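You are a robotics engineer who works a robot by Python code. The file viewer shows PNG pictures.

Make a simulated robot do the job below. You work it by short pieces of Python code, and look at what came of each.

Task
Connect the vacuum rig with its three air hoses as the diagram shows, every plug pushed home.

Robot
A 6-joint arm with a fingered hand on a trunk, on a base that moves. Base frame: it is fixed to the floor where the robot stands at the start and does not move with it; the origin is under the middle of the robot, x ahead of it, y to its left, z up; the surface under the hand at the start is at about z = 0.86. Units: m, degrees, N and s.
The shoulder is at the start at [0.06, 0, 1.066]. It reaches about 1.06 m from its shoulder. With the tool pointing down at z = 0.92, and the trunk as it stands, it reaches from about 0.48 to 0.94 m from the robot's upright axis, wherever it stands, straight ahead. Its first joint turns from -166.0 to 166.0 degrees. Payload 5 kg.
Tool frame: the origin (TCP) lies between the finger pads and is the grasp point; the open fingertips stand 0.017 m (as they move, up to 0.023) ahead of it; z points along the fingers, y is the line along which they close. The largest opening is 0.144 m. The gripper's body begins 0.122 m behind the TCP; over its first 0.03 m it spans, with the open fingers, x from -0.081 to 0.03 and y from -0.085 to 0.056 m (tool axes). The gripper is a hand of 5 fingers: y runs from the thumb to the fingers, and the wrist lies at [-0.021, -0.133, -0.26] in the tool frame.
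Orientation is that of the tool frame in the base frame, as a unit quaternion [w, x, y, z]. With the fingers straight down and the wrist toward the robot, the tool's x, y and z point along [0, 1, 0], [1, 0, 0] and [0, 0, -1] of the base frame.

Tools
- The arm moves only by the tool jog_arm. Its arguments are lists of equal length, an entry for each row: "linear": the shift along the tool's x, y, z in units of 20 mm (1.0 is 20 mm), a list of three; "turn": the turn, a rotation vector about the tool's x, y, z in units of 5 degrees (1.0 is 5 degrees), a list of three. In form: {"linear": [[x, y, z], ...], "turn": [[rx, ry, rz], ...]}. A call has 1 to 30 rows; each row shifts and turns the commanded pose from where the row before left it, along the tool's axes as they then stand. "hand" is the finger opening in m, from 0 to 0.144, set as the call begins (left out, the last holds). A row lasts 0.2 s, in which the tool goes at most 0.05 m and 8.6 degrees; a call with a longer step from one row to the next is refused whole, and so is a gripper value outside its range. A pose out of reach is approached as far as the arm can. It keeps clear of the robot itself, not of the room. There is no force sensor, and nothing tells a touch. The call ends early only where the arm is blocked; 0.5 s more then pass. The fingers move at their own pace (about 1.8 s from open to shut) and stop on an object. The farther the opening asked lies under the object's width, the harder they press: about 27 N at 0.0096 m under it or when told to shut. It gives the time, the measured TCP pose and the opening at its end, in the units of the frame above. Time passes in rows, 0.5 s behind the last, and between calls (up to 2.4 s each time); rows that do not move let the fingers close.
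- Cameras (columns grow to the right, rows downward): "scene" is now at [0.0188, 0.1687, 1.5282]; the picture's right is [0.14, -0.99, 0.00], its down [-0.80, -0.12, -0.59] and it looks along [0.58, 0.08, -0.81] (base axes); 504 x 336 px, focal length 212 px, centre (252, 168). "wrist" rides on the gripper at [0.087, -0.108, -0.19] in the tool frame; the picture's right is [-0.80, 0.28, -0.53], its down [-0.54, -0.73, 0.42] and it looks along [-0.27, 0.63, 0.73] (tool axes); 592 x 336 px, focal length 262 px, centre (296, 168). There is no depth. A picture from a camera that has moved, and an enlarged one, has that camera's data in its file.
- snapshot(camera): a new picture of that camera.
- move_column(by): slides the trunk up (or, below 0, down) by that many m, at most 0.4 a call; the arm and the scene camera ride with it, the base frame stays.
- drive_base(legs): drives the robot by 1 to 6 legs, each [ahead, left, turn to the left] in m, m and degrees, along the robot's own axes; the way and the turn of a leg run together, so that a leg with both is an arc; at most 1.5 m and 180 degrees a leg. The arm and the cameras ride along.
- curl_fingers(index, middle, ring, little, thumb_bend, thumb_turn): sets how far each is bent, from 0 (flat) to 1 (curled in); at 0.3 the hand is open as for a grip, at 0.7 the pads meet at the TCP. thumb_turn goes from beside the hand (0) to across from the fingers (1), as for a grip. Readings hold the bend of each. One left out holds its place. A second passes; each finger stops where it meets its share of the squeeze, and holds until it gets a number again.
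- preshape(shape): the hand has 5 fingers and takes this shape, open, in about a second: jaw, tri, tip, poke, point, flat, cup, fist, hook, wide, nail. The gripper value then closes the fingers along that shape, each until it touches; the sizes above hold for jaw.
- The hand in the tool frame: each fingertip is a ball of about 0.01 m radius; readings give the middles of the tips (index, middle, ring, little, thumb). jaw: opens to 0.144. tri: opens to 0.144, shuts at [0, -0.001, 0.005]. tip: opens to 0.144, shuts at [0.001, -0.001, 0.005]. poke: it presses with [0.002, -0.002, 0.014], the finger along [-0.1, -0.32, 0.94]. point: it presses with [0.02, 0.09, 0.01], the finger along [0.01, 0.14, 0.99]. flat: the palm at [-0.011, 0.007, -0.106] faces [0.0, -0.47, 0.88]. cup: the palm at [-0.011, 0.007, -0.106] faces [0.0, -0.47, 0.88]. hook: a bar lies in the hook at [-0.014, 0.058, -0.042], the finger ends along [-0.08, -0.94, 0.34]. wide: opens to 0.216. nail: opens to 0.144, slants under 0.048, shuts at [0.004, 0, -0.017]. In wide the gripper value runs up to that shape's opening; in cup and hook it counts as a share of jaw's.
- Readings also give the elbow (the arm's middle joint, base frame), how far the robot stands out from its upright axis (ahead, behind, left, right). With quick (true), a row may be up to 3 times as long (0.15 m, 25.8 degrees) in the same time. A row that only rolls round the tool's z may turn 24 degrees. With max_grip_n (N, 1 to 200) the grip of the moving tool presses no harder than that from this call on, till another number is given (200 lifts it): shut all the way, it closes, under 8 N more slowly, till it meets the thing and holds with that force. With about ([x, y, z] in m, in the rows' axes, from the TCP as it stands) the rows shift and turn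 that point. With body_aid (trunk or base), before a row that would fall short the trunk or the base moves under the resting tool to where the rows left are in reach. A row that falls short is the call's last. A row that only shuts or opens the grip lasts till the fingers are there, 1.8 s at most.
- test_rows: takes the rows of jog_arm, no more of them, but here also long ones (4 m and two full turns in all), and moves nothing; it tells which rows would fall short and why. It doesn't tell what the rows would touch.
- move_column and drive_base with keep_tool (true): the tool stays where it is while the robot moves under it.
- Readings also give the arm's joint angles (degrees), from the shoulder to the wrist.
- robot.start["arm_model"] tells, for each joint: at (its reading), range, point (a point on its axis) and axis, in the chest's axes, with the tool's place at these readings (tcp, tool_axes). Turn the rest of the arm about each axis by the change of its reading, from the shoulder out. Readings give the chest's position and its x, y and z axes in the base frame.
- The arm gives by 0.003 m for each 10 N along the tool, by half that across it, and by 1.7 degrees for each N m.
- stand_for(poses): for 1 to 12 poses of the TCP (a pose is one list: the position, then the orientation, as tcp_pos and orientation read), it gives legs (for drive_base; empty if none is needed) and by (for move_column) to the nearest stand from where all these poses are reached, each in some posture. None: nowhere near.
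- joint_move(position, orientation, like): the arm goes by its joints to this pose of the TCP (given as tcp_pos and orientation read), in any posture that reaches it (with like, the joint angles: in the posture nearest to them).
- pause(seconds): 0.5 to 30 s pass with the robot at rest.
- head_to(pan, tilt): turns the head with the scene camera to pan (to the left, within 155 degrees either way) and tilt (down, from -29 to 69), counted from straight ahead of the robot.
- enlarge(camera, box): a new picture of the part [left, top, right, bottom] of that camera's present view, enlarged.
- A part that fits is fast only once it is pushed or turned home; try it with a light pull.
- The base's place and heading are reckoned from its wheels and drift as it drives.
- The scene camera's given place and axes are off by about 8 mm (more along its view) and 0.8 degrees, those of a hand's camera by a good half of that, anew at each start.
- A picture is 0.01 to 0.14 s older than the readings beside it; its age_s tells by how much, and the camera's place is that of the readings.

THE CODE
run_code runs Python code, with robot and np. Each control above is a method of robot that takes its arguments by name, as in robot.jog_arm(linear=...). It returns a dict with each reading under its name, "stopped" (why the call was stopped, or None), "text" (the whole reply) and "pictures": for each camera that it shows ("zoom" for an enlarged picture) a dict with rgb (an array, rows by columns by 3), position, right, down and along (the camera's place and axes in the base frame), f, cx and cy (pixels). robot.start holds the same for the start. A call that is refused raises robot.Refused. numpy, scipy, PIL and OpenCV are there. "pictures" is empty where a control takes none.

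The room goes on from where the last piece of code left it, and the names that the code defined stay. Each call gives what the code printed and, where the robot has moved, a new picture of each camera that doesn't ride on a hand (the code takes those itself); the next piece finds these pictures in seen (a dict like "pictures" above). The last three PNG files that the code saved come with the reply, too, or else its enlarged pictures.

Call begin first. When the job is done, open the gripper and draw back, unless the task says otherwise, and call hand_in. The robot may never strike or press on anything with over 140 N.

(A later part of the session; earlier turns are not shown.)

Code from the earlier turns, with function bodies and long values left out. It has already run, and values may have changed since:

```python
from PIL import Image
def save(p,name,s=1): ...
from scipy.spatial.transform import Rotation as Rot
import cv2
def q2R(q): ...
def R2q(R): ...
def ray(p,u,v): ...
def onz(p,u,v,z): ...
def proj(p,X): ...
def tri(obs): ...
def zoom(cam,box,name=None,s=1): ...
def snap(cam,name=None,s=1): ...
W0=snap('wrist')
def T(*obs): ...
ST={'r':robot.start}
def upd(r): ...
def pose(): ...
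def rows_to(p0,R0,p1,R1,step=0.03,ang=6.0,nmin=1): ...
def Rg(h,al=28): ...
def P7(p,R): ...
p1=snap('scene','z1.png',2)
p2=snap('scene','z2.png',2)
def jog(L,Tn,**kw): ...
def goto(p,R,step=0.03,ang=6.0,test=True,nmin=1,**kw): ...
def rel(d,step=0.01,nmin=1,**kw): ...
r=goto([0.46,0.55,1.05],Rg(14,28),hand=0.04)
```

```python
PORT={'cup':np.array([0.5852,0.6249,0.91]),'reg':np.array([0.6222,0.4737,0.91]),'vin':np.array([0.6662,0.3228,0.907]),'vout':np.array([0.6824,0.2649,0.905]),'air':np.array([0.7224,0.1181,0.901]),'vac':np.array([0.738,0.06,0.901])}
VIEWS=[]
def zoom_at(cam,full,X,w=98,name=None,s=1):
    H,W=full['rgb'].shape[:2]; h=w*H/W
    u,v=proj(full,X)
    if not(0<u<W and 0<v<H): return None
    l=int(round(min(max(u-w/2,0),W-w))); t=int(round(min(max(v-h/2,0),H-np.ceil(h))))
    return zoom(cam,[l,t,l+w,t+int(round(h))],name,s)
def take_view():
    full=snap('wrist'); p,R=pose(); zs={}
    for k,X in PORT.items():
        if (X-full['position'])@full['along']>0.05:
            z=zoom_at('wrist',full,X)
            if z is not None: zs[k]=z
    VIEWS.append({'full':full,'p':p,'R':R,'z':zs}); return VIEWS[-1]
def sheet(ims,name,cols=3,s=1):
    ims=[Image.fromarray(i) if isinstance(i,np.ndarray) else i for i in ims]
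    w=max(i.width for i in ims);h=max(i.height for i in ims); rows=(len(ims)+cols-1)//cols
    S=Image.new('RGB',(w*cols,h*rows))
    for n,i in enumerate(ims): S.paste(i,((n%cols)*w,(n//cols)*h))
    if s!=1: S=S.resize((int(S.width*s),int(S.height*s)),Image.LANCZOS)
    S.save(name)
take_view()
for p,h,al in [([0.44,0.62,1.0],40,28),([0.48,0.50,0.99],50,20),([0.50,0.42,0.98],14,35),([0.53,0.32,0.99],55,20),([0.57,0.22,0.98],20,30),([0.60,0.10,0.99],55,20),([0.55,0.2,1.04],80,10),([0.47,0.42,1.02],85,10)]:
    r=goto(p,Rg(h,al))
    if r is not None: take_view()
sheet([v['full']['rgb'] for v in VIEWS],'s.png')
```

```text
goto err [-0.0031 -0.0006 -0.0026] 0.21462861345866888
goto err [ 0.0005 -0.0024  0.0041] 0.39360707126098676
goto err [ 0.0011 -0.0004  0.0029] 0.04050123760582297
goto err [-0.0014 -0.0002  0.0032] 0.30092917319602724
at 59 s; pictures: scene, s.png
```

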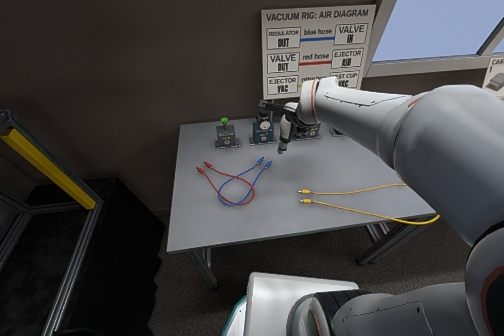

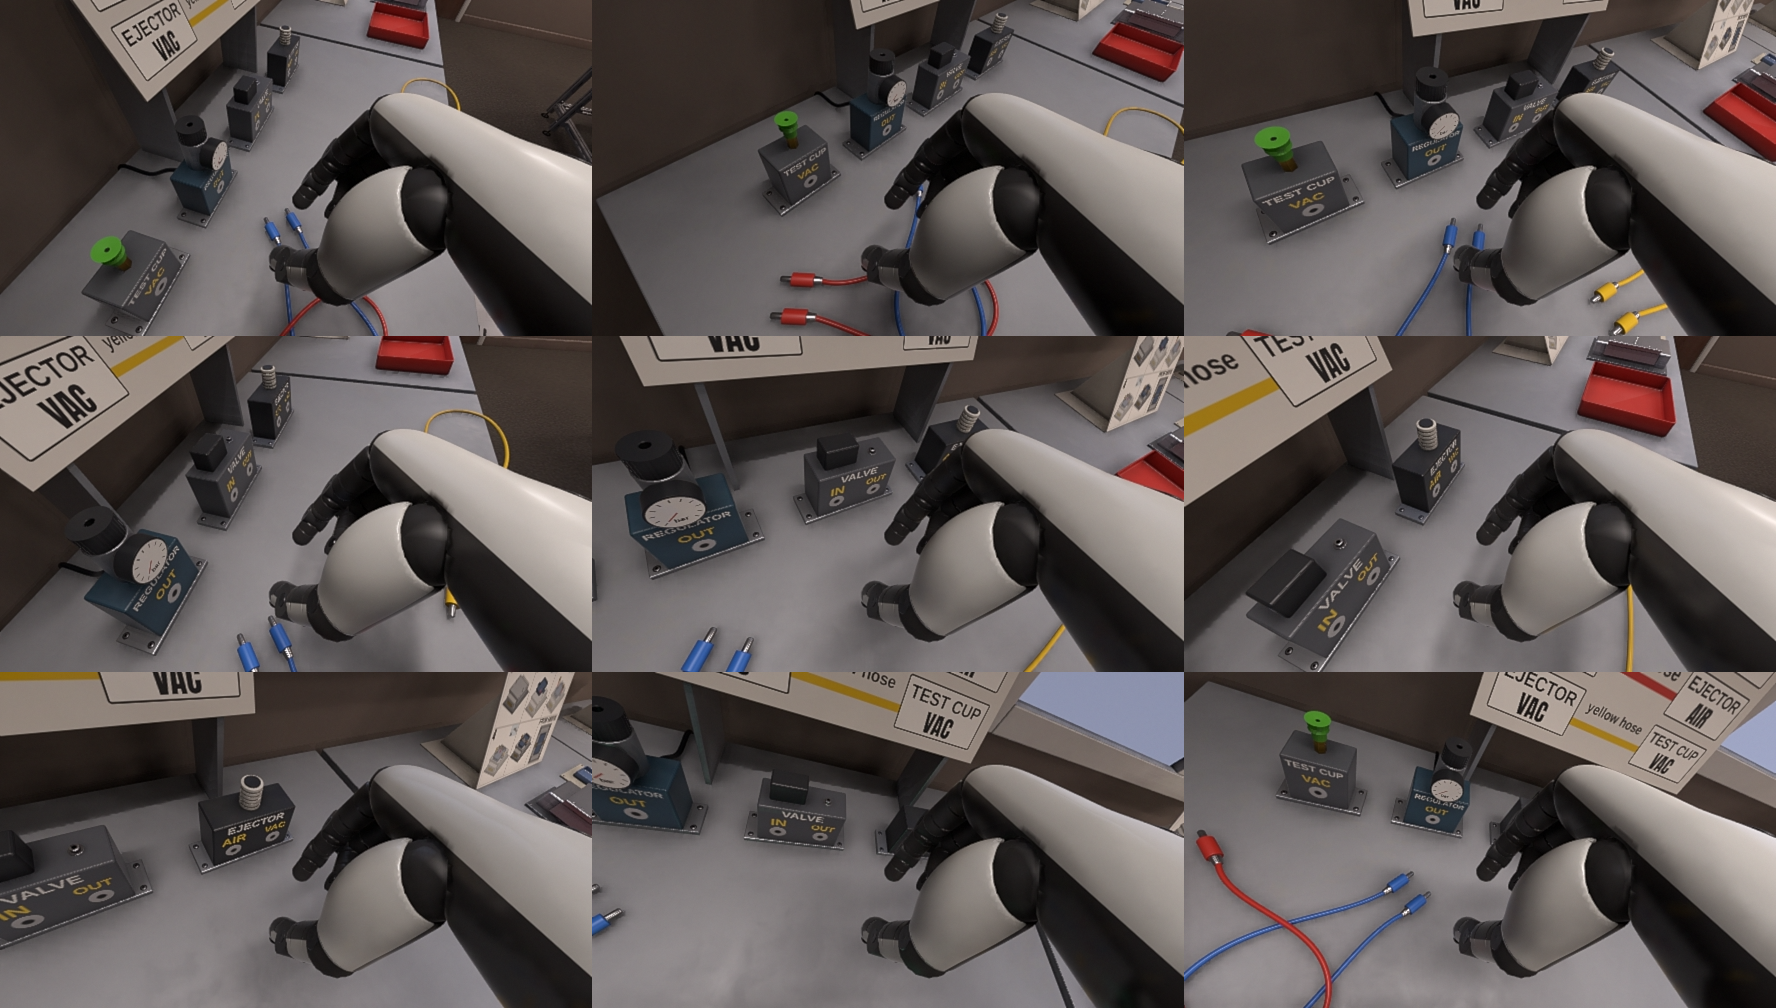

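```python
def find_ring(z,Xp,maxd=90):
    g=cv2.GaussianBlur(z['rgb'].astype(np.float32),(0,0),1.0)
    gray=g.min(axis=2); sat=g.max(axis=2)-g.min(axis=2)
    pred=proj(z,Xp); best=None
    for th in range(45,150,5):
        m=((gray>th)).astype(np.uint8)
        cs,hi=cv2.findContours(m,cv2.RETR_CCOMP,cv2.CHAIN_APPROX_NONE)
        if hi is None: continue
        for i,c in enumerate(cs):
            if hi[0][i][3]!=-1 or hi[0][i][2]==-1 or len(c)<40: continue
            ch=cs[hi[0][i][2]]
            if len(ch)<8 or hi[0][hi[0][i][2]][0]!=-1: continue
            e=cv2.fitEllipse(c); A=cv2.contourArea(c); Ae=np.pi*e[1][0]*e[1][1]/4
            ra=cv2.contourArea(ch)/A
            M=cv2.moments(ch)
            if M['m00']==0: continue
            cc=np.array([M['m10'],M['m01']])/M['m00']
            if abs(A/Ae-1)>0.03 or not(0.08<ra<0.3) or np.linalg.norm(cc-e[0])>0.08*max(e[1]) or np.linalg.norm(cc-pred)>maxd: continue
            mk=np.zeros(gray.shape,np.uint8);cv2.drawContours(mk,[c],-1,1,-1)
            if sat[mk>0].mean()>25: continue
            best=(best or [])+[(np.array(e[0])+0.5,cc+0.5,e,ra,th)]
    if not best: return None
    best.sort(key=lambda b:np.linalg.norm(b[1]-pred)); c0=best[0][1]
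    best=[b for b in best if np.linalg.norm(b[1]-c0)<5]; best.sort(key=lambda b:b[4])
    return best[len(best)//2]
OBS=[];ims=[]
for i,v in enumerate(VIEWS):
    for k,z in v['z'].items():
        b=find_ring(z,PORT[k])
        if b is None: continue
        c=(b[0]+b[1])/2
        OBS.append((k,i,z,c,b[2]))
        im=z['rgb'].copy(); cv2.circle(im,(int(c[0]),int(c[1])),2,(255,0,0),-1); cv2.putText(im,f'{k}{i}',(int(c[0])-60,int(c[1])-40),0,0.6,(0,255,0),2)
        pad=np.pad(im,((80,80),(80,80),(0,0))); ims.append(pad[int(c[1]):int(c[1])+160,int(c[0]):int(c[0])+160])
sheet(ims,'s.png',8)
for k in PORT:
    o=[(z,*c) for kk,i,z,c,e in OBS if kk==k]
    if len(o)>1:
        X,e=tri(o); print(k,len(o),X,np.round(np.array(e)/6,1).tolist())
r=robot.snapshot(camera='wrist'); print(r.keys(), r.get('tcp_pos'), ST['r']['tcp_pos'])
```

```text
cup 3 [0.5897 0.6408 0.8929] [[0.1, -0.3], [-0.6, -1.0], [-0.4, 1.0]]
reg 7 [0.627  0.4847 0.8945] [[-0.9, -0.4], [0.3, -0.0], [-0.4, -0.1], [-1.2, -2.4], [-0.3, 0.3], [-0.8, 1.6], [-0.7, 1.1]]
vin 8 [0.6646 0.3296 0.896 ] [[-0.6, -0.1], [0.3, -0.1], [-0.6, 0.2], [-1.2, -1.5], [-0.5, 0.2], [2.7, -2.0], [-0.9, 0.9], [-1.1, 1.4]]
vout 8 [0.6787 0.2715 0.8966] [[-0.6, -0.1], [0.3, -0.1], [-0.6, 0.3], [-1.1, -1.3], [-0.5, 0.1], [2.3, -1.6], [-0.7, 0.7], [-1.0, 1.4]]
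air 5 [0.7136 0.1272 0.8973] [[-0.4, 0.3], [0.2, 0.2], [-1.0, -0.6], [1.6, -0.6], [-0.7, 0.7]]
vac 5 [0.7277 0.0695 0.8978] [[-0.4, 0.3], [0.2, 0.2], [-0.9, -0.5], [1.5, -0.5], [-0.6, 0.6]]
dict_keys(['stopped', 'text', 'taken', 'pictures']) None [0.4686, 0.4198, 1.0232]
at 59 s; pictures: s.png
```

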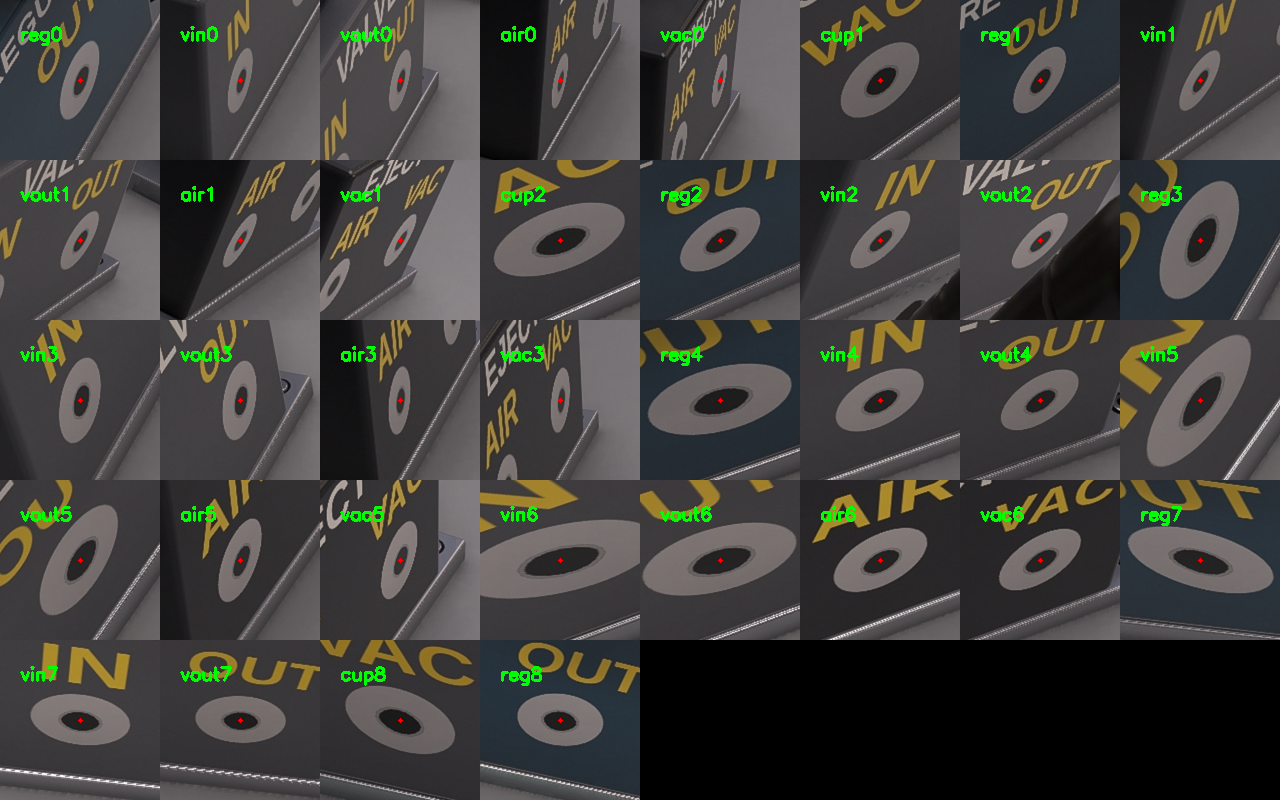

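```python
from scipy.optimize import least_squares
def camR(p): 
    M=np.column_stack([p['right'],p['down'],p['along']]); U,_,V=np.linalg.svd(M); return U@V
def corr(p,cal,dv=None):
    Rc=camR(p); q=dict(p)
    pos=np.array(p['position'])+Rc@cal[:3]; R2=Rc@Rot.from_rotvec(cal[3:6]).as_matrix()
    if dv is not None:
        pos=pos+dv[:3]; R2=Rot.from_rotvec(dv[3:]).as_matrix()@R2
    q['position']=pos;q['right'],q['down'],q['along']=R2.T
    return q
keys=list(PORT)
def BA(sp=0.001,sr=0.15,verbose=True):
    nv=len(VIEWS)
    def res(x):
        cal=x[:6];P=x[6:24].reshape(6,3);D=x[24:].reshape(nv,6);o=[]
        for k,i,z,c,e in OBS:
            o+=list((proj(corr(z,cal,D[i]),P[keys.index(k)])-c)/(z['f']/262.5)/0.15)
        o+=list(cal[:3]/0.004)+list(cal[3:]/np.radians(0.5))
        o+=list((D[:,:3]/sp).ravel())+list((D[:,3:]/np.radians(sr)).ravel())
        return np.array(o)
    x0=np.r_[np.zeros(6),np.array([PORT[k] for k in keys]).ravel(),np.zeros(nv*6)]
    s=least_squares(res,x0,x_scale=0.001); x=s.x
    cov=np.linalg.inv(s.jac.T@s.jac); sd=np.sqrt(np.diag(cov))
    if verbose:
        print('cost',2*s.cost,'n',len(OBS)*2,'cal',x[:3]*1000,np.degrees(x[3:6]),'sd',sd[:3]*1000,np.degrees(sd[3:6]))
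        for j,k in enumerate(keys): print(k,x[6+3*j:9+3*j],sd[6+3*j:9+3*j]*1000)
        D=x[24:].reshape(nv,6); print(np.round(np.c_[D[:,:3]*1000,np.degrees(D[:,3:])],2))
    return x
x=BA()
for v in VIEWS:
    print(v['R'].T@(v['full']['position']-v['p']), v['R'].T@v['full']['along'])
```

```text
cost 9.678812511725015 n 72 cal [-1.5202 -1.5175  0.1838] [-0.123  -0.2565 -0.127 ] sd [1.5678 2.0749 3.4838] [0.2163 0.2091 0.1935]
cup [0.5887 0.6429 0.8951] [1.7916 1.4692 3.8672]
reg [0.6275 0.4877 0.8955] [1.4539 1.4006 3.6807]
vin [0.6663 0.3324 0.8958] [1.4087 1.3736 3.8039]
vout [0.6808 0.2743 0.896 ] [1.5    1.3816 3.9139]
air [0.7169 0.1292 0.8965] [2.0727 1.7717 4.3881]
vac [0.7314 0.0713 0.8967] [2.4239 2.1996 4.6561]
[[-0.11  0.78 -0.03  0.05  0.   -0.04]
 [-0.49 -0.47 -0.1  -0.09  0.06 -0.05]
 [ 0.35 -0.15 -0.03  0.11 -0.01 -0.05]
 [ 0.93 -0.04  0.23  0.09 -0.1   0.01]
 [-0.15  0.37  0.23 -0.   -0.01  0.1 ]
 [-0.65 -0.79 -0.15 -0.11  0.08 -0.06]
 [ 0.14  0.18  0.11 -0.03 -0.04  0.11]
 [-0.09  0.13 -0.14  0.02  0.02 -0.  ]
 [ 0.08  0.   -0.12 -0.    0.   -0.  ]]
[ 0.0864 -0.1085 -0.1886] [-0.2666  0.6268  0.7322]
[ 0.0884 -0.1091 -0.1893] [-0.2656  0.6281  0.7314]
[ 0.0876 -0.1083 -0.1892] [-0.2666  0.6279  0.7312]
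[ 0.0876 -0.108  -0.1898] [-0.2703  0.6256  0.7319]
[ 0.087  -0.1067 -0.1899] [-0.269   0.6272  0.7309]
[ 0.0893 -0.1086 -0.1891] [-0.2669  0.6249  0.7338]
[ 0.0876 -0.1079 -0.1885] [-0.269   0.6258  0.7322]
[ 0.0864 -0.1068 -0.191 ] [-0.2652  0.6272  0.7323]
[ 0.0877 -0.1071 -0.1889] [-0.2662  0.6276  0.7317]
at 59 s; pictures: none, as the robot has not moved
```

```python
CAL=x[:6].copy()
for j,k in enumerate(keys): PORT[k]=x[6+3*j:9+3*j].copy()
def C(p): return corr(p,CAL)
BP={'B1':np.array([0.53,0.493,0.869]),'B2':np.array([0.51,0.459,0.869])}
PV=[]
def plug_view(P,w=98):
    full=snap('wrist'); d={'full':full}
    for k,X in P.items(): d[k]=zoom_at('wrist',full,X,w)
    PV.append(d); take_view(); return d
for p,h,al in [([0.50,0.40,0.95],70,15),([0.48,0.45,0.94],20,28),([0.47,0.49,0.94],-30,28)]:
    r=goto(p,Rg(h,al))
    if r is not None: plug_view(BP)
sheet([v[k]['rgb'] for v in PV for k in ('full','B1','B2')],'s.png')
print(r['text'])
```

```text
t: 65.1
tcp_pos: [0.4709, 0.4896, 0.9409]
orientation: [0.063, 0.938, -0.249, 0.235]
gripper_width: 0.0399
shape: tip
bend: [0.58, 0.93, 0.95, 0.96, 0.59, 1.0]
fingertips: [[0.0003, 0.03, 0.0061], [-0.0118, -0.0063, -0.0669], [-0.0356, -0.0097, -0.0792], [-0.0518, -0.0112, -0.0875], [0.0, -0.0308, 0.0043]]
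joint angles: [-39.2, 30.5, 0.0, 92.4, -68.8, 107.8, 145.3]
elbow: [0.1324, 0.4457, 1.3512]
joints allow a turn about the tool's z of: [40.0, -160.0]
trunk travel left (down, up): [-0.475, 0.115]
robot x, y, heading: [-0.0902, 0.3079, 0.3]
stands out: [0.627, 0.319, 0.425, 0.319]
chest position: [-0.0902, 0.3073, 1.0658]
chest axes: [[1.0, 0.0055, -0.0009], [-0.0055, 1.0, -0.0013], [0.0009, 0.0013, 1.0]]
head pan, tilt: [5.1, 50.0]
at 65 s; pictures: scene, s.png
```

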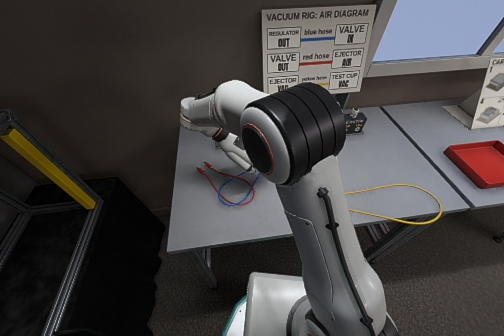

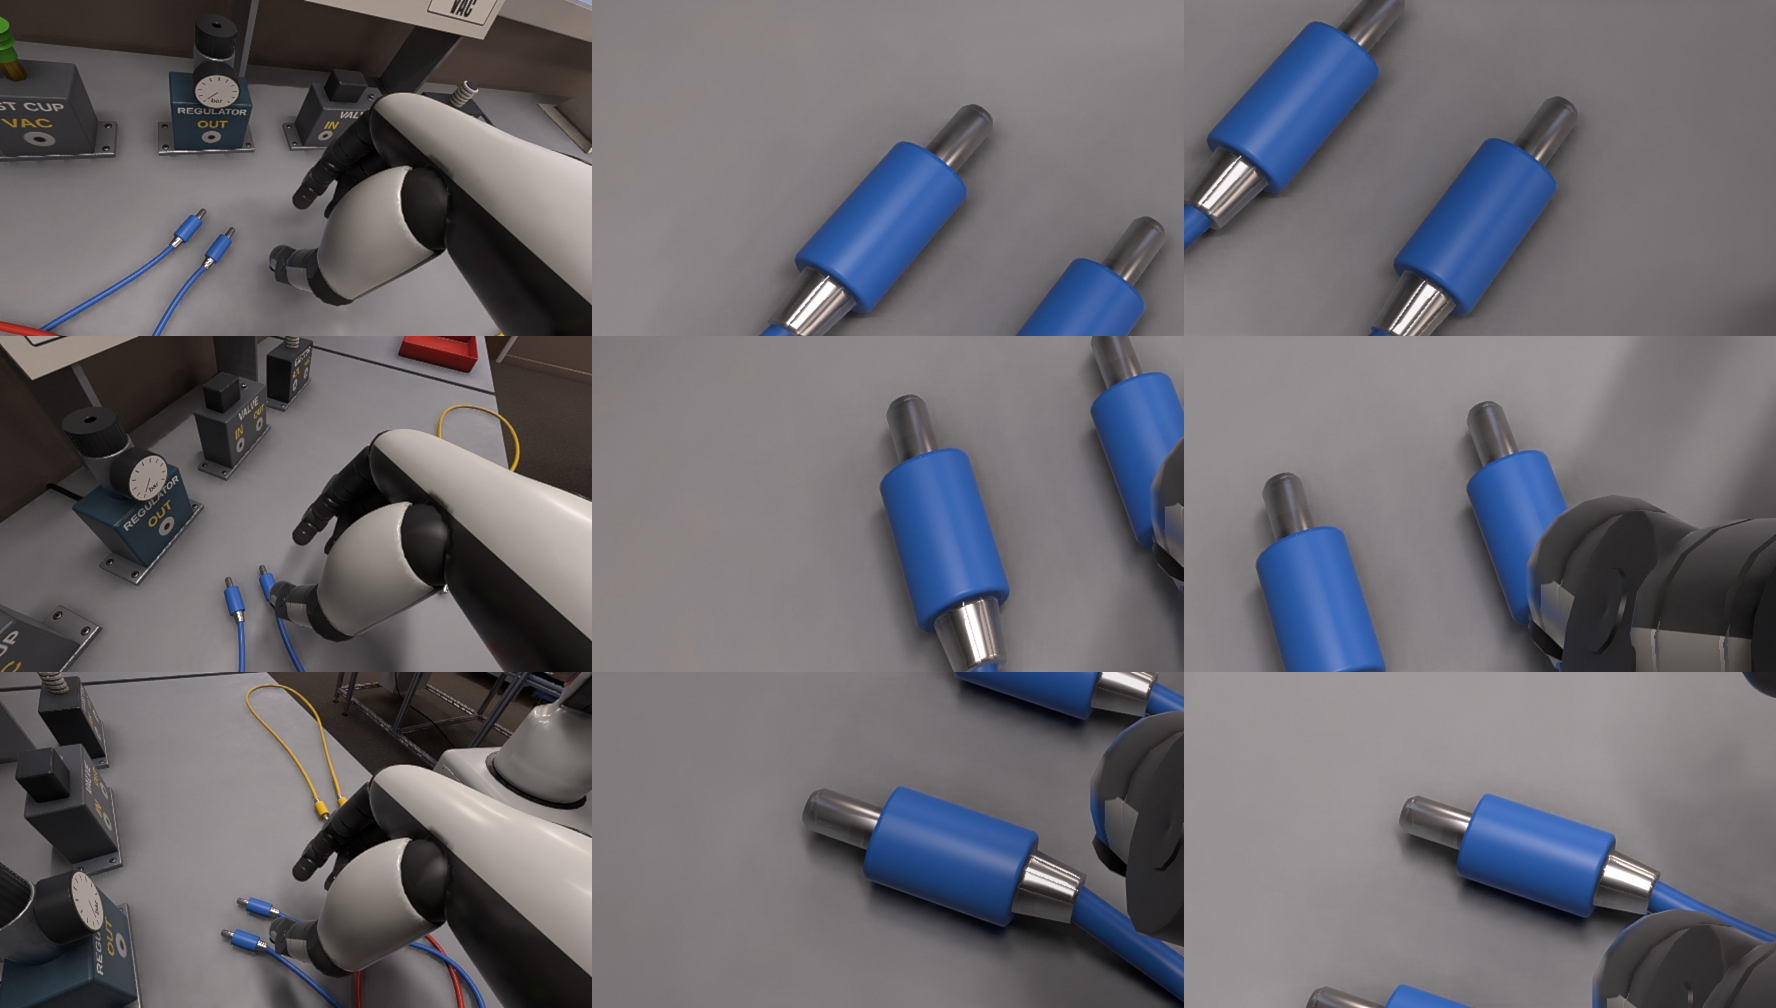

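```python
def colmask(rgb,col):
    g=cv2.GaussianBlur(rgb.astype(np.float32),(0,0),0.8); R,G,B=g[...,0],g[...,1],g[...,2]; s=R+G+B+15
    if col=='B': return (B-R)/s>0.14
    if col=='R': return (R-G)/s>0.2
    if col=='Y': return ((R+G)/2-B)/s>0.17
def axis(h,pt):
    h=np.radians(h);pt=np.radians(pt); return np.array([np.cos(h)*np.cos(pt),np.sin(h)*np.cos(pt),np.sin(pt)])
def projN(p,X):
    d=X-np.array(p['position']); z=d@np.array(p['along'])
    return np.c_[p['cx']+p['f']*(d@np.array(p['right']))/z,p['cy']+p['f']*(d@np.array(p['down']))/z]
def rings(c,a,prof,n=48):
    e1=np.cross(a,[0,0,1.]);e1/=np.linalg.norm(e1);e2=np.cross(a,e1);t=np.linspace(0,2*np.pi,n,endpoint=False)
    cir=np.outer(np.cos(t),e1)+np.outer(np.sin(t),e2)
    return np.vstack([c+a*s+cir*r for s,r in prof])
def bodyprof(r,L,f=0.001): return [(-L/2,r-f),(-L/2+0.3*f,r-0.3*f),(-L/2+f,r),(L/2-f,r),(L/2-0.3*f,r-0.3*f),(L/2,r-f)]
from scipy.spatial import ConvexHull
def hull_sd(P2,pts):
    H=ConvexHull(P2); return (pts@H.equations[:,:2].T+H.equations[:,2]).max(axis=1)
def body_contour(z,col,Xp):
    m=colmask(z['rgb'],col).astype(np.uint8)
    m=cv2.morphologyEx(m,cv2.MORPH_OPEN,np.ones((3,3),np.uint8))
    cs,_=cv2.findContours(m,cv2.RETR_EXTERNAL,cv2.CHAIN_APPROX_NONE)
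    pr=proj(z,Xp); cs=[c for c in cs if cv2.contourArea(c)>150]
    c=max(cs,key=lambda c:cv2.pointPolygonTest(c,(float(pr[0]),float(pr[1])),True))
    pts=c[:,0,:].astype(float)+0.5
    # keep the points on the contour's own convex hull (drops notches of nose, cone, fingers)
    d=hull_sd(pts,pts); H,W=m.shape
    ok=(d>-1.5)&(pts[:,0]>2)&(pts[:,0]<W-2)&(pts[:,1]>2)&(pts[:,1]<H-2)
    return pts[ok]
DIM={'r':0.008,'L':0.026}
def fit_plug(zs,col,c0,h0,pt0=0,free_dim=False,zfix=None,extra=None,pitch_sd=None):
    data=[(z,body_contour(z,col,c0)) for z in zs]
    def res(x):
        r,L=(x[5],x[6]) if free_dim else (DIM['r'],DIM['L'])
        M=rings(x[:3],axis(x[3]*1000,x[4]*1000),bodyprof(r,L)); o=[]
        for z,pts in data: o.append(hull_sd(projN(z,M),pts)+0.5)
        if zfix is not None: o.append([(x[2]-zfix)*1e3]*200)
        if pitch_sd is not None: o.append([x[4]*1000/pitch_sd]*20)
        if extra is not None: o.append(extra(x))
        return np.concatenate(o)
    x0=np.r_[c0,h0/1000,pt0/1000]
    if free_dim: x0=np.r_[x0,DIM['r'],DIM['L']]
    s=least_squares(res,x0,x_scale=0.001,loss='soft_l1',f_scale=1.0,diff_step=None)
    s=least_squares(res,s.x,x_scale=0.001,loss='cauchy',f_scale=1.0)
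    x=s.x; return dict(c=x[:3],h=x[3]*1000,pt=x[4]*1000,dim=x[5:],err=np.median(np.abs(s.fun)),data=data)
NOSE=0.0135;RN=0.004
def draw_plug(z,f,dim=None,pts=None):
    im=z['rgb'].copy(); r,L=dim if dim is not None and len(dim) else (DIM['r'],DIM['L']); a=axis(f['h'],f['pt'])
    for prof in (bodyprof(r,L),[(L/2,RN),(L/2+NOSE-0.001,RN),(L/2+NOSE,RN-0.001)]):
        P2=projN(z,rings(f['c'],a,prof)); H=P2[ConvexHull(P2).vertices]
        cv2.polylines(im,[np.round((H-0.5)*16).astype(np.int32)],True,(0,255,0),1,cv2.LINE_AA,4)
    if pts is not None:
        for u,v in pts: im[int(v),int(u)]=(255,255,255)
    return im
ims=[]
for k in BP:
    zs=[C(v[k]) for v in PV]
    if k=='B2': zs=[zs[0],zs[2]]
    f=fit_plug(zs,'B',BP[k],-33,free_dim=True); print(k,{a:b for a,b in f.items() if a!='data'})
    ims+=[draw_plug(z,f,f['dim'],pts) for z,pts in f['data']]
sheet(ims,'s.png')
```

```text
B1 {'c': array([0.5217, 0.4948, 0.8646]), 'h': np.float64(-29.682972569241528), 'pt': np.float64(0.4690542535891127), 'dim': array([0.0079, 0.0273]), 'err': np.float64(0.7095181481481063)}
B2 {'c': array([0.5023, 0.4609, 0.864 ]), 'h': np.float64(-29.62094825514133), 'pt': np.float64(0.36083545267205014), 'dim': array([0.008 , 0.0265]), 'err': np.float64(0.45530257256223194)}
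at 65 s; pictures: s.png
```

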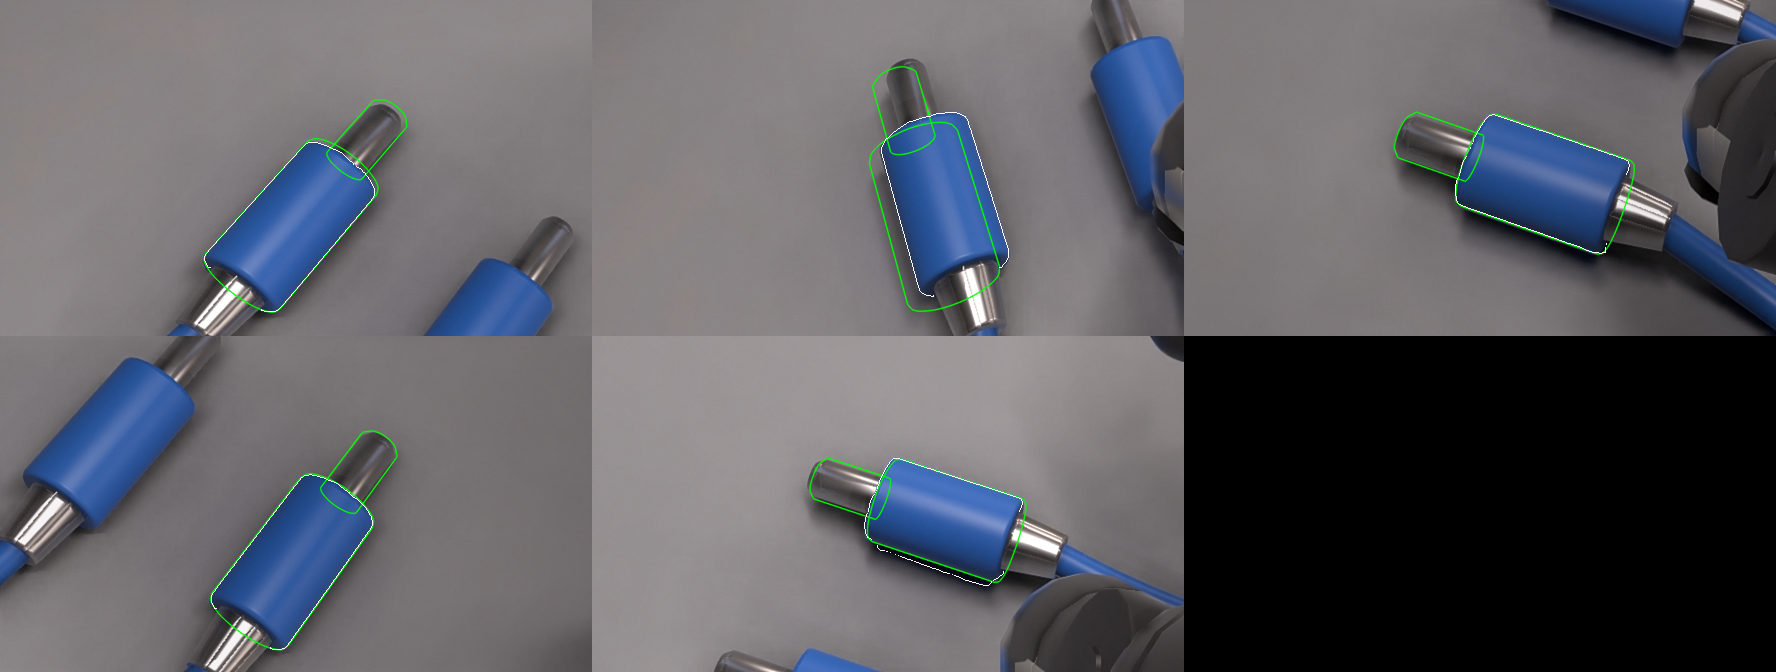

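```python
NOSE=0.014
for k in BP:
    for v in PV:
        f=fit_plug([C(v[k])],'B',BP[k],-30); print(k,f['c'],round(f['h'],1),round(f['pt'],1),round(f['err'],2))
# nominal mount, averaged from the views
Rs=[v['R'].T@camR(v['full']) for v in VIEWS]; RM=Rot.from_matrix(Rs).mean().as_matrix(); PM=np.array([0.087,-0.108,-0.19])
print(np.mean([v['R'].T@(v['full']['position']-v['p']) for v in VIEWS],axis=0),RM.T)
W0R=q2R(robot.start['orientation']); print(W0R.T@(W0['position']-np.array(robot.start['tcp_pos'])),(W0R.T@camR(W0)).T)
def tool_of(pic):
    R=camR(pic)@RM.T; return np.array(pic['position'])-R@PM,R
GO=np.array([0,0,0.005])
def gotoG(G,R,**kw): return goto(np.array(G)-R@GO,R,**kw)
c=np.array([0.5217,0.4948,0.865]);h=-29.7
r=gotoG(c-0.003*axis(h,0)+[0,0,0.03],Rg(h,28),hand=0.028)
full=snap('wrist'); z=zoom('wrist',[205,170,353,254]); 
z2=zoom('wrist',[190,160,400,300],'z2.png',2)
save(full,'w.png',2); print(r['fingertips'],r['gripper_width'])
```

```text
B1 [0.5208 0.4949 0.8662] -29.2 -1.4 0.35
B1 [0.5225 0.4917 0.8632] -29.7 -0.3 0.29
B1 [0.5223 0.4938 0.8625] -30.3 -1.9 0.36
B2 [0.5017 0.461  0.866 ] -29.4 -1.4 0.36
B2 [0.5032 0.4574 0.8628] -29.8 -0.1 0.3
B2 [0.5035 0.4704 0.8838] -28.8 3.0 0.36
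[ 0.0875 -0.1081 -0.1893] [[-0.7964  0.2837 -0.5342]
 [-0.5425 -0.7256  0.4233]
 [-0.2675  0.6269  0.7318]]
[ 0.0879 -0.1079 -0.1901] [[-0.7962  0.2853 -0.5336]
 [-0.5437 -0.7243  0.4241]
 [-0.2655  0.6277  0.7318]]
[[-0.0004, 0.0239, 0.0055], [-0.0118, -0.0063, -0.0669], [-0.0356, -0.0097, -0.0792], [-0.0521, -0.0119, -0.0881], [0.0, -0.0261, 0.0043]] 0.0294
at 67 s; pictures: scene, z2.png, w.png
```

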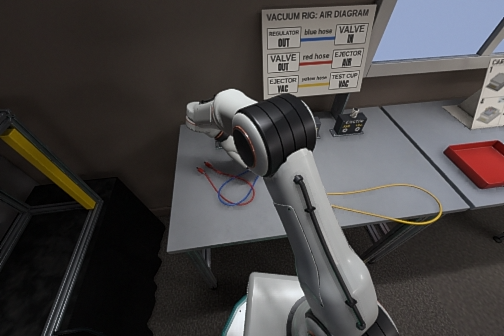

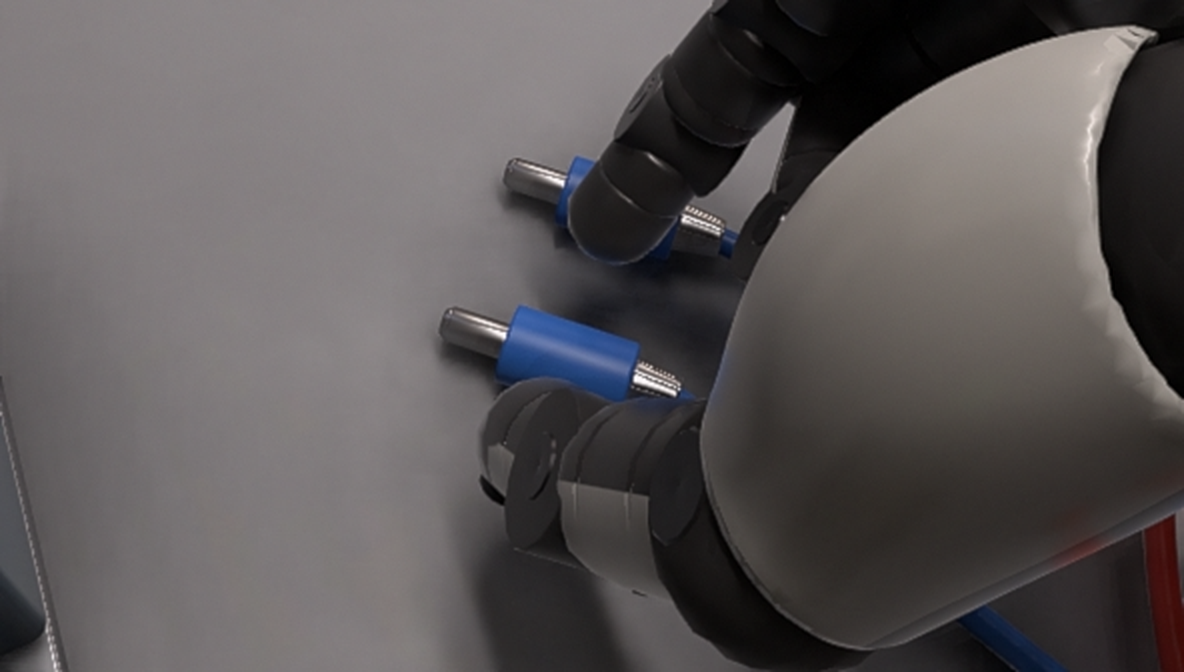

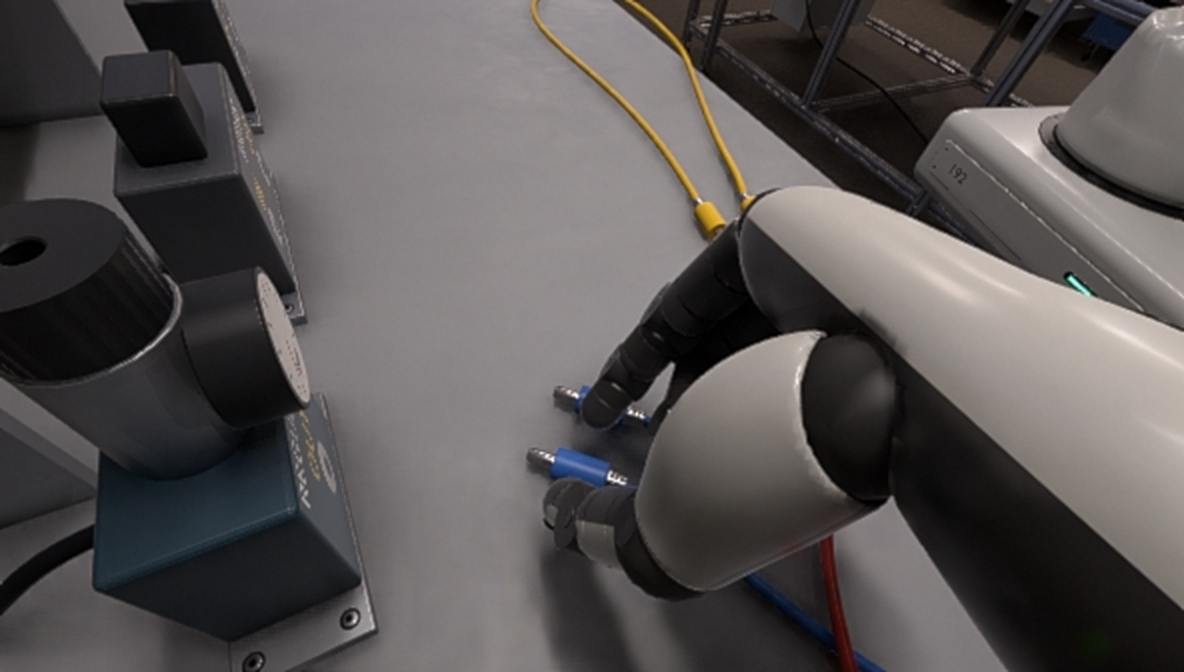

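```python
def draw_tips(im,z,raw):
    p,R=tool_of(raw)
    for i in (0,4):
        X=p+R@np.array(ST['r']['fingertips'][i]); u=proj(z,X); d=np.linalg.norm(X-z['position'])
        cv2.circle(im,(int(u[0]*16),int(u[1]*16)),int(16*0.01*z['f']/d),(255,255,0),1,cv2.LINE_AA,4)
    return im
def hframe(R):
    y=R[:,1].copy(); y[2]=0; y/=np.linalg.norm(y); f=np.cross([0,0,1.],y); return np.column_stack([f,-y,[0,0,1.]])  # ahead,left,up
def look_plug(col,c0,h0,pt0=0,name='z1.png',box=(228,176,354,248),**kw):
    raw=zoom('wrist',box); z=C(raw); f=fit_plug([z],col,c0,h0,pt0,**kw); p,R=tool_of(raw); G=p+R@GO; H=hframe(R)
    f['off']=H.T@(f['c']-G); f['dh']=f['h']-np.degrees(np.arctan2(H[1,0],H[0,0])); f['G']=G; f['H']=H; f['R']=R; f['z']=z
    im=draw_tips(draw_plug(z,f,None,f['data'][0][1]),z,raw)
    if name: Image.fromarray(im).resize((1184,672),Image.LANCZOS).save(name)
    print('plug',f['c'],'h %.1f pt %.1f err %.2f'%(f['h'],f['pt'],f['err']),'off(ahead,left,up) mm',np.round(f['off']*1000,1),'dh %.1f'%f['dh'],'G',G)
    return f
f=look_plug('B',c,h,box=(228,186,368,266))
```

```text
plug [0.5203 0.4944 0.8727] h -28.8 pt 0.4 err 0.45 off(ahead,left,up) mm [  2.1  -0.8 -21.2] dh 0.6 G [0.5189 0.4961 0.8939]
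at 67 s; pictures: z1.png
```

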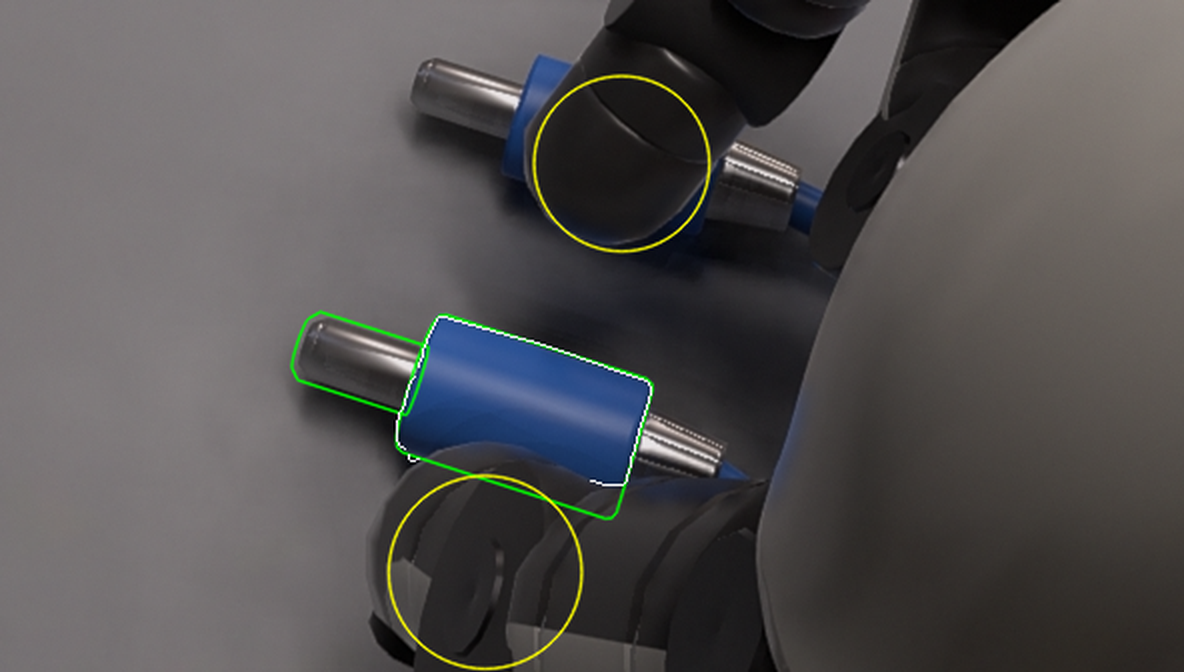

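```python
f=look_plug('B',c,h,box=(228,186,368,266),zfix=0.865,name=None)
BOX=(228,176,368,256)
def track(a,b,rect):
    x0,y0,x1,y1=rect; ga=cv2.cvtColor(a,cv2.COLOR_RGB2GRAY).astype(np.float32); gb=cv2.cvtColor(b,cv2.COLOR_RGB2GRAY).astype(np.float32)
    m=cv2.matchTemplate(gb,ga[y0:y1,x0:x1],cv2.TM_CCOEFF_NORMED); _,s,_,(u,v)=cv2.minMaxLoc(m)
    def sub(l,c,r): return 0.5*(l-r)/(l-2*c+r)
    return np.array([u+sub(m[v,u-1],m[v,u],m[v,u+1])-x0,v+sub(m[v-1,u],m[v,u],m[v+1,u])-y0]),s
ims=[]
r=rel(f['H']@np.array([0,-0.001,-0.012]))
prev=zoom('wrist',BOX); ims.append(prev['rgb'])
for i in range(3):
    r=rel([0,0,-0.002],nmin=2)
    cur=zoom('wrist',BOX); p,R=tool_of(cur)
    print(np.round((p+R@GO)*1000,1),r['fingertips'][0],r['fingertips'][4]); ims.append(cur['rgb'])
sheet(ims,'s.png',2)
f=look_plug('B',c,h,box=BOX,zfix=0.865)
```

```text
plug [0.5188 0.4908 0.865 ] h -31.2 pt -4.6 err 0.10 off(ahead,left,up) mm [  2.6  -4.7 -28.9] dh -1.8 G [0.5189 0.4961 0.8939]
[517.5 495.6 880. ] [-0.0004, 0.0239, 0.0055] [0.0, -0.0261, 0.0043]
[520.9 497.6 878.1] [-0.0004, 0.0239, 0.0055] [0.0, -0.0261, 0.0043]
[519.2 496.8 877. ] [-0.0004, 0.0239, 0.0055] [0.0, -0.0261, 0.0043]
plug [0.5203 0.4931 0.865 ] h -31.0 pt -3.8 err 0.09 off(ahead,left,up) mm [  2.7  -2.7 -12. ] dh -1.5 G [0.5192 0.4968 0.877 ]
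at 70 s; pictures: scene, s.png, z1.png
```

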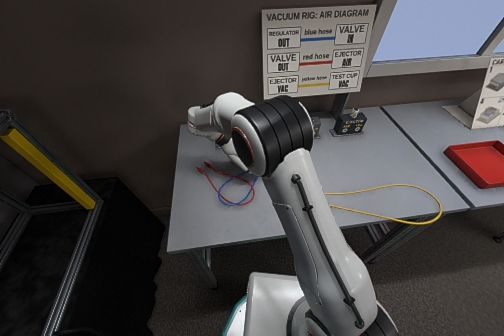

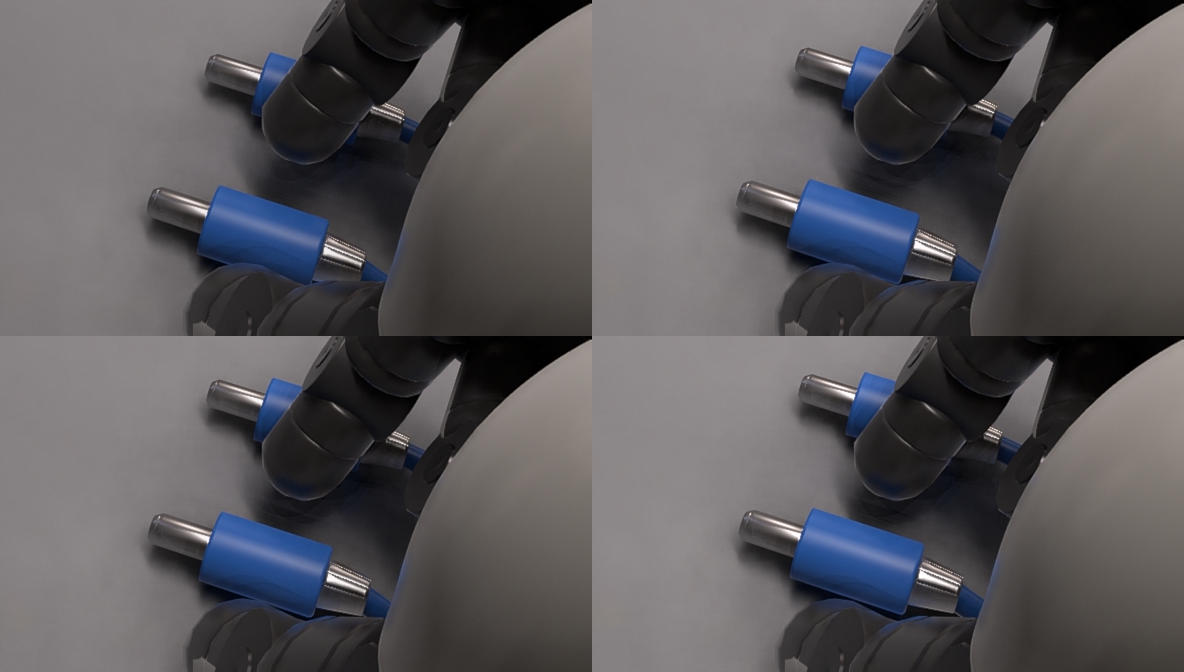

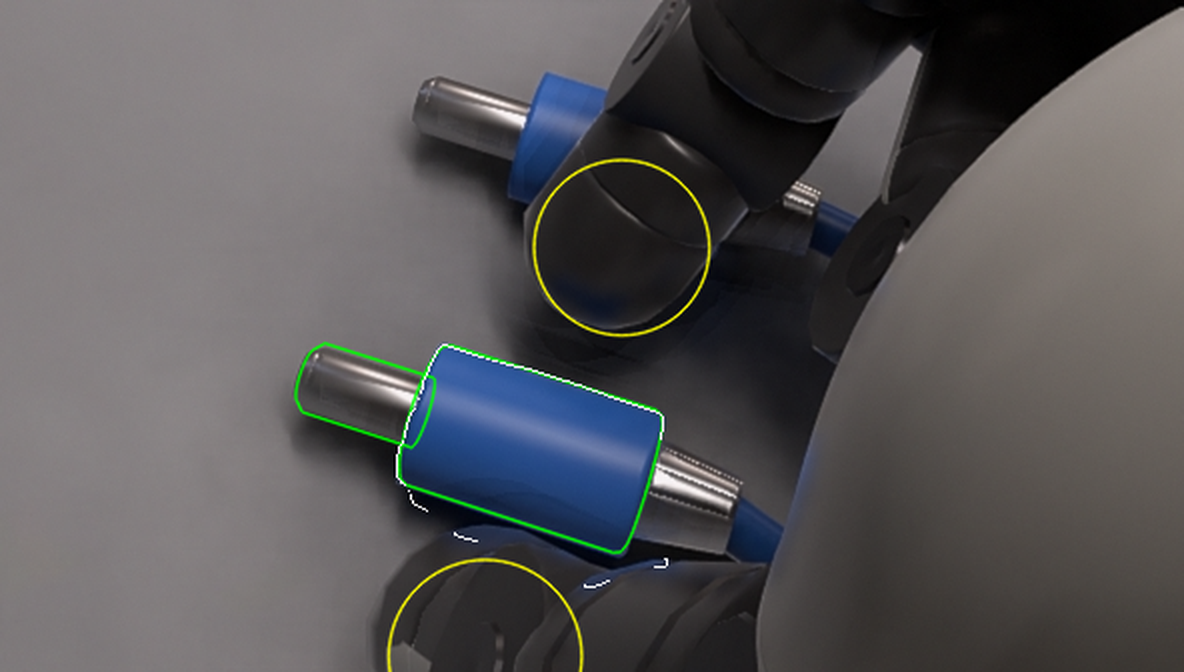

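```python
ims=[];prev=zoom('wrist',BOX)
rect=(140,160,250,230)
for i in range(5):
    r=rel([0,0,-0.002],nmin=3)
    cur=zoom('wrist',BOX); p,R=tool_of(cur)
    d,s=track(prev['rgb'],cur['rgb'],rect); rect=tuple(int(round(a+b)) for a,b in zip(rect,np.r_[d,d]))
    print(np.round((p+R@GO)*1000,1),np.round(d,1),round(s,3),r['fingertips'][0],r['fingertips'][4],r['gripper_width']); ims.append(cur['rgb']); prev=cur
    if d[1]>-1.5: break
sheet(ims,'s.png',2)
X=f['c']; print('expected px per -2mm', proj(f['z'],X+[0,0,0.002])-proj(f['z'],X))
```

```text
[518.8 495.7 872.8] [ 1.2 -5.3] 0.988 [-0.0004, 0.0239, 0.0055] [0.0, -0.0261, 0.0043] 0.0295
[519.7 496.7 872.5] [-1.2 -2.9] 0.996 [-0.0004, 0.0239, 0.0055] [0.0012, -0.0247, 0.0046] 0.0272
[520.7 496.5 872.2] [ 2.9 -3.1] 0.996 [-0.0004, 0.0239, 0.0055] [0.0004, -0.0235, 0.0047] 0.0282
[520.5 498.  869.8] [-4.5  0.9] 0.983 [0.0027, 0.0155, 0.0028] [0.002, -0.0203, 0.0031] 0.0294
expected px per -2mm [ 0.7668 -4.0298]
at 74 s; pictures: scene, s.png
```

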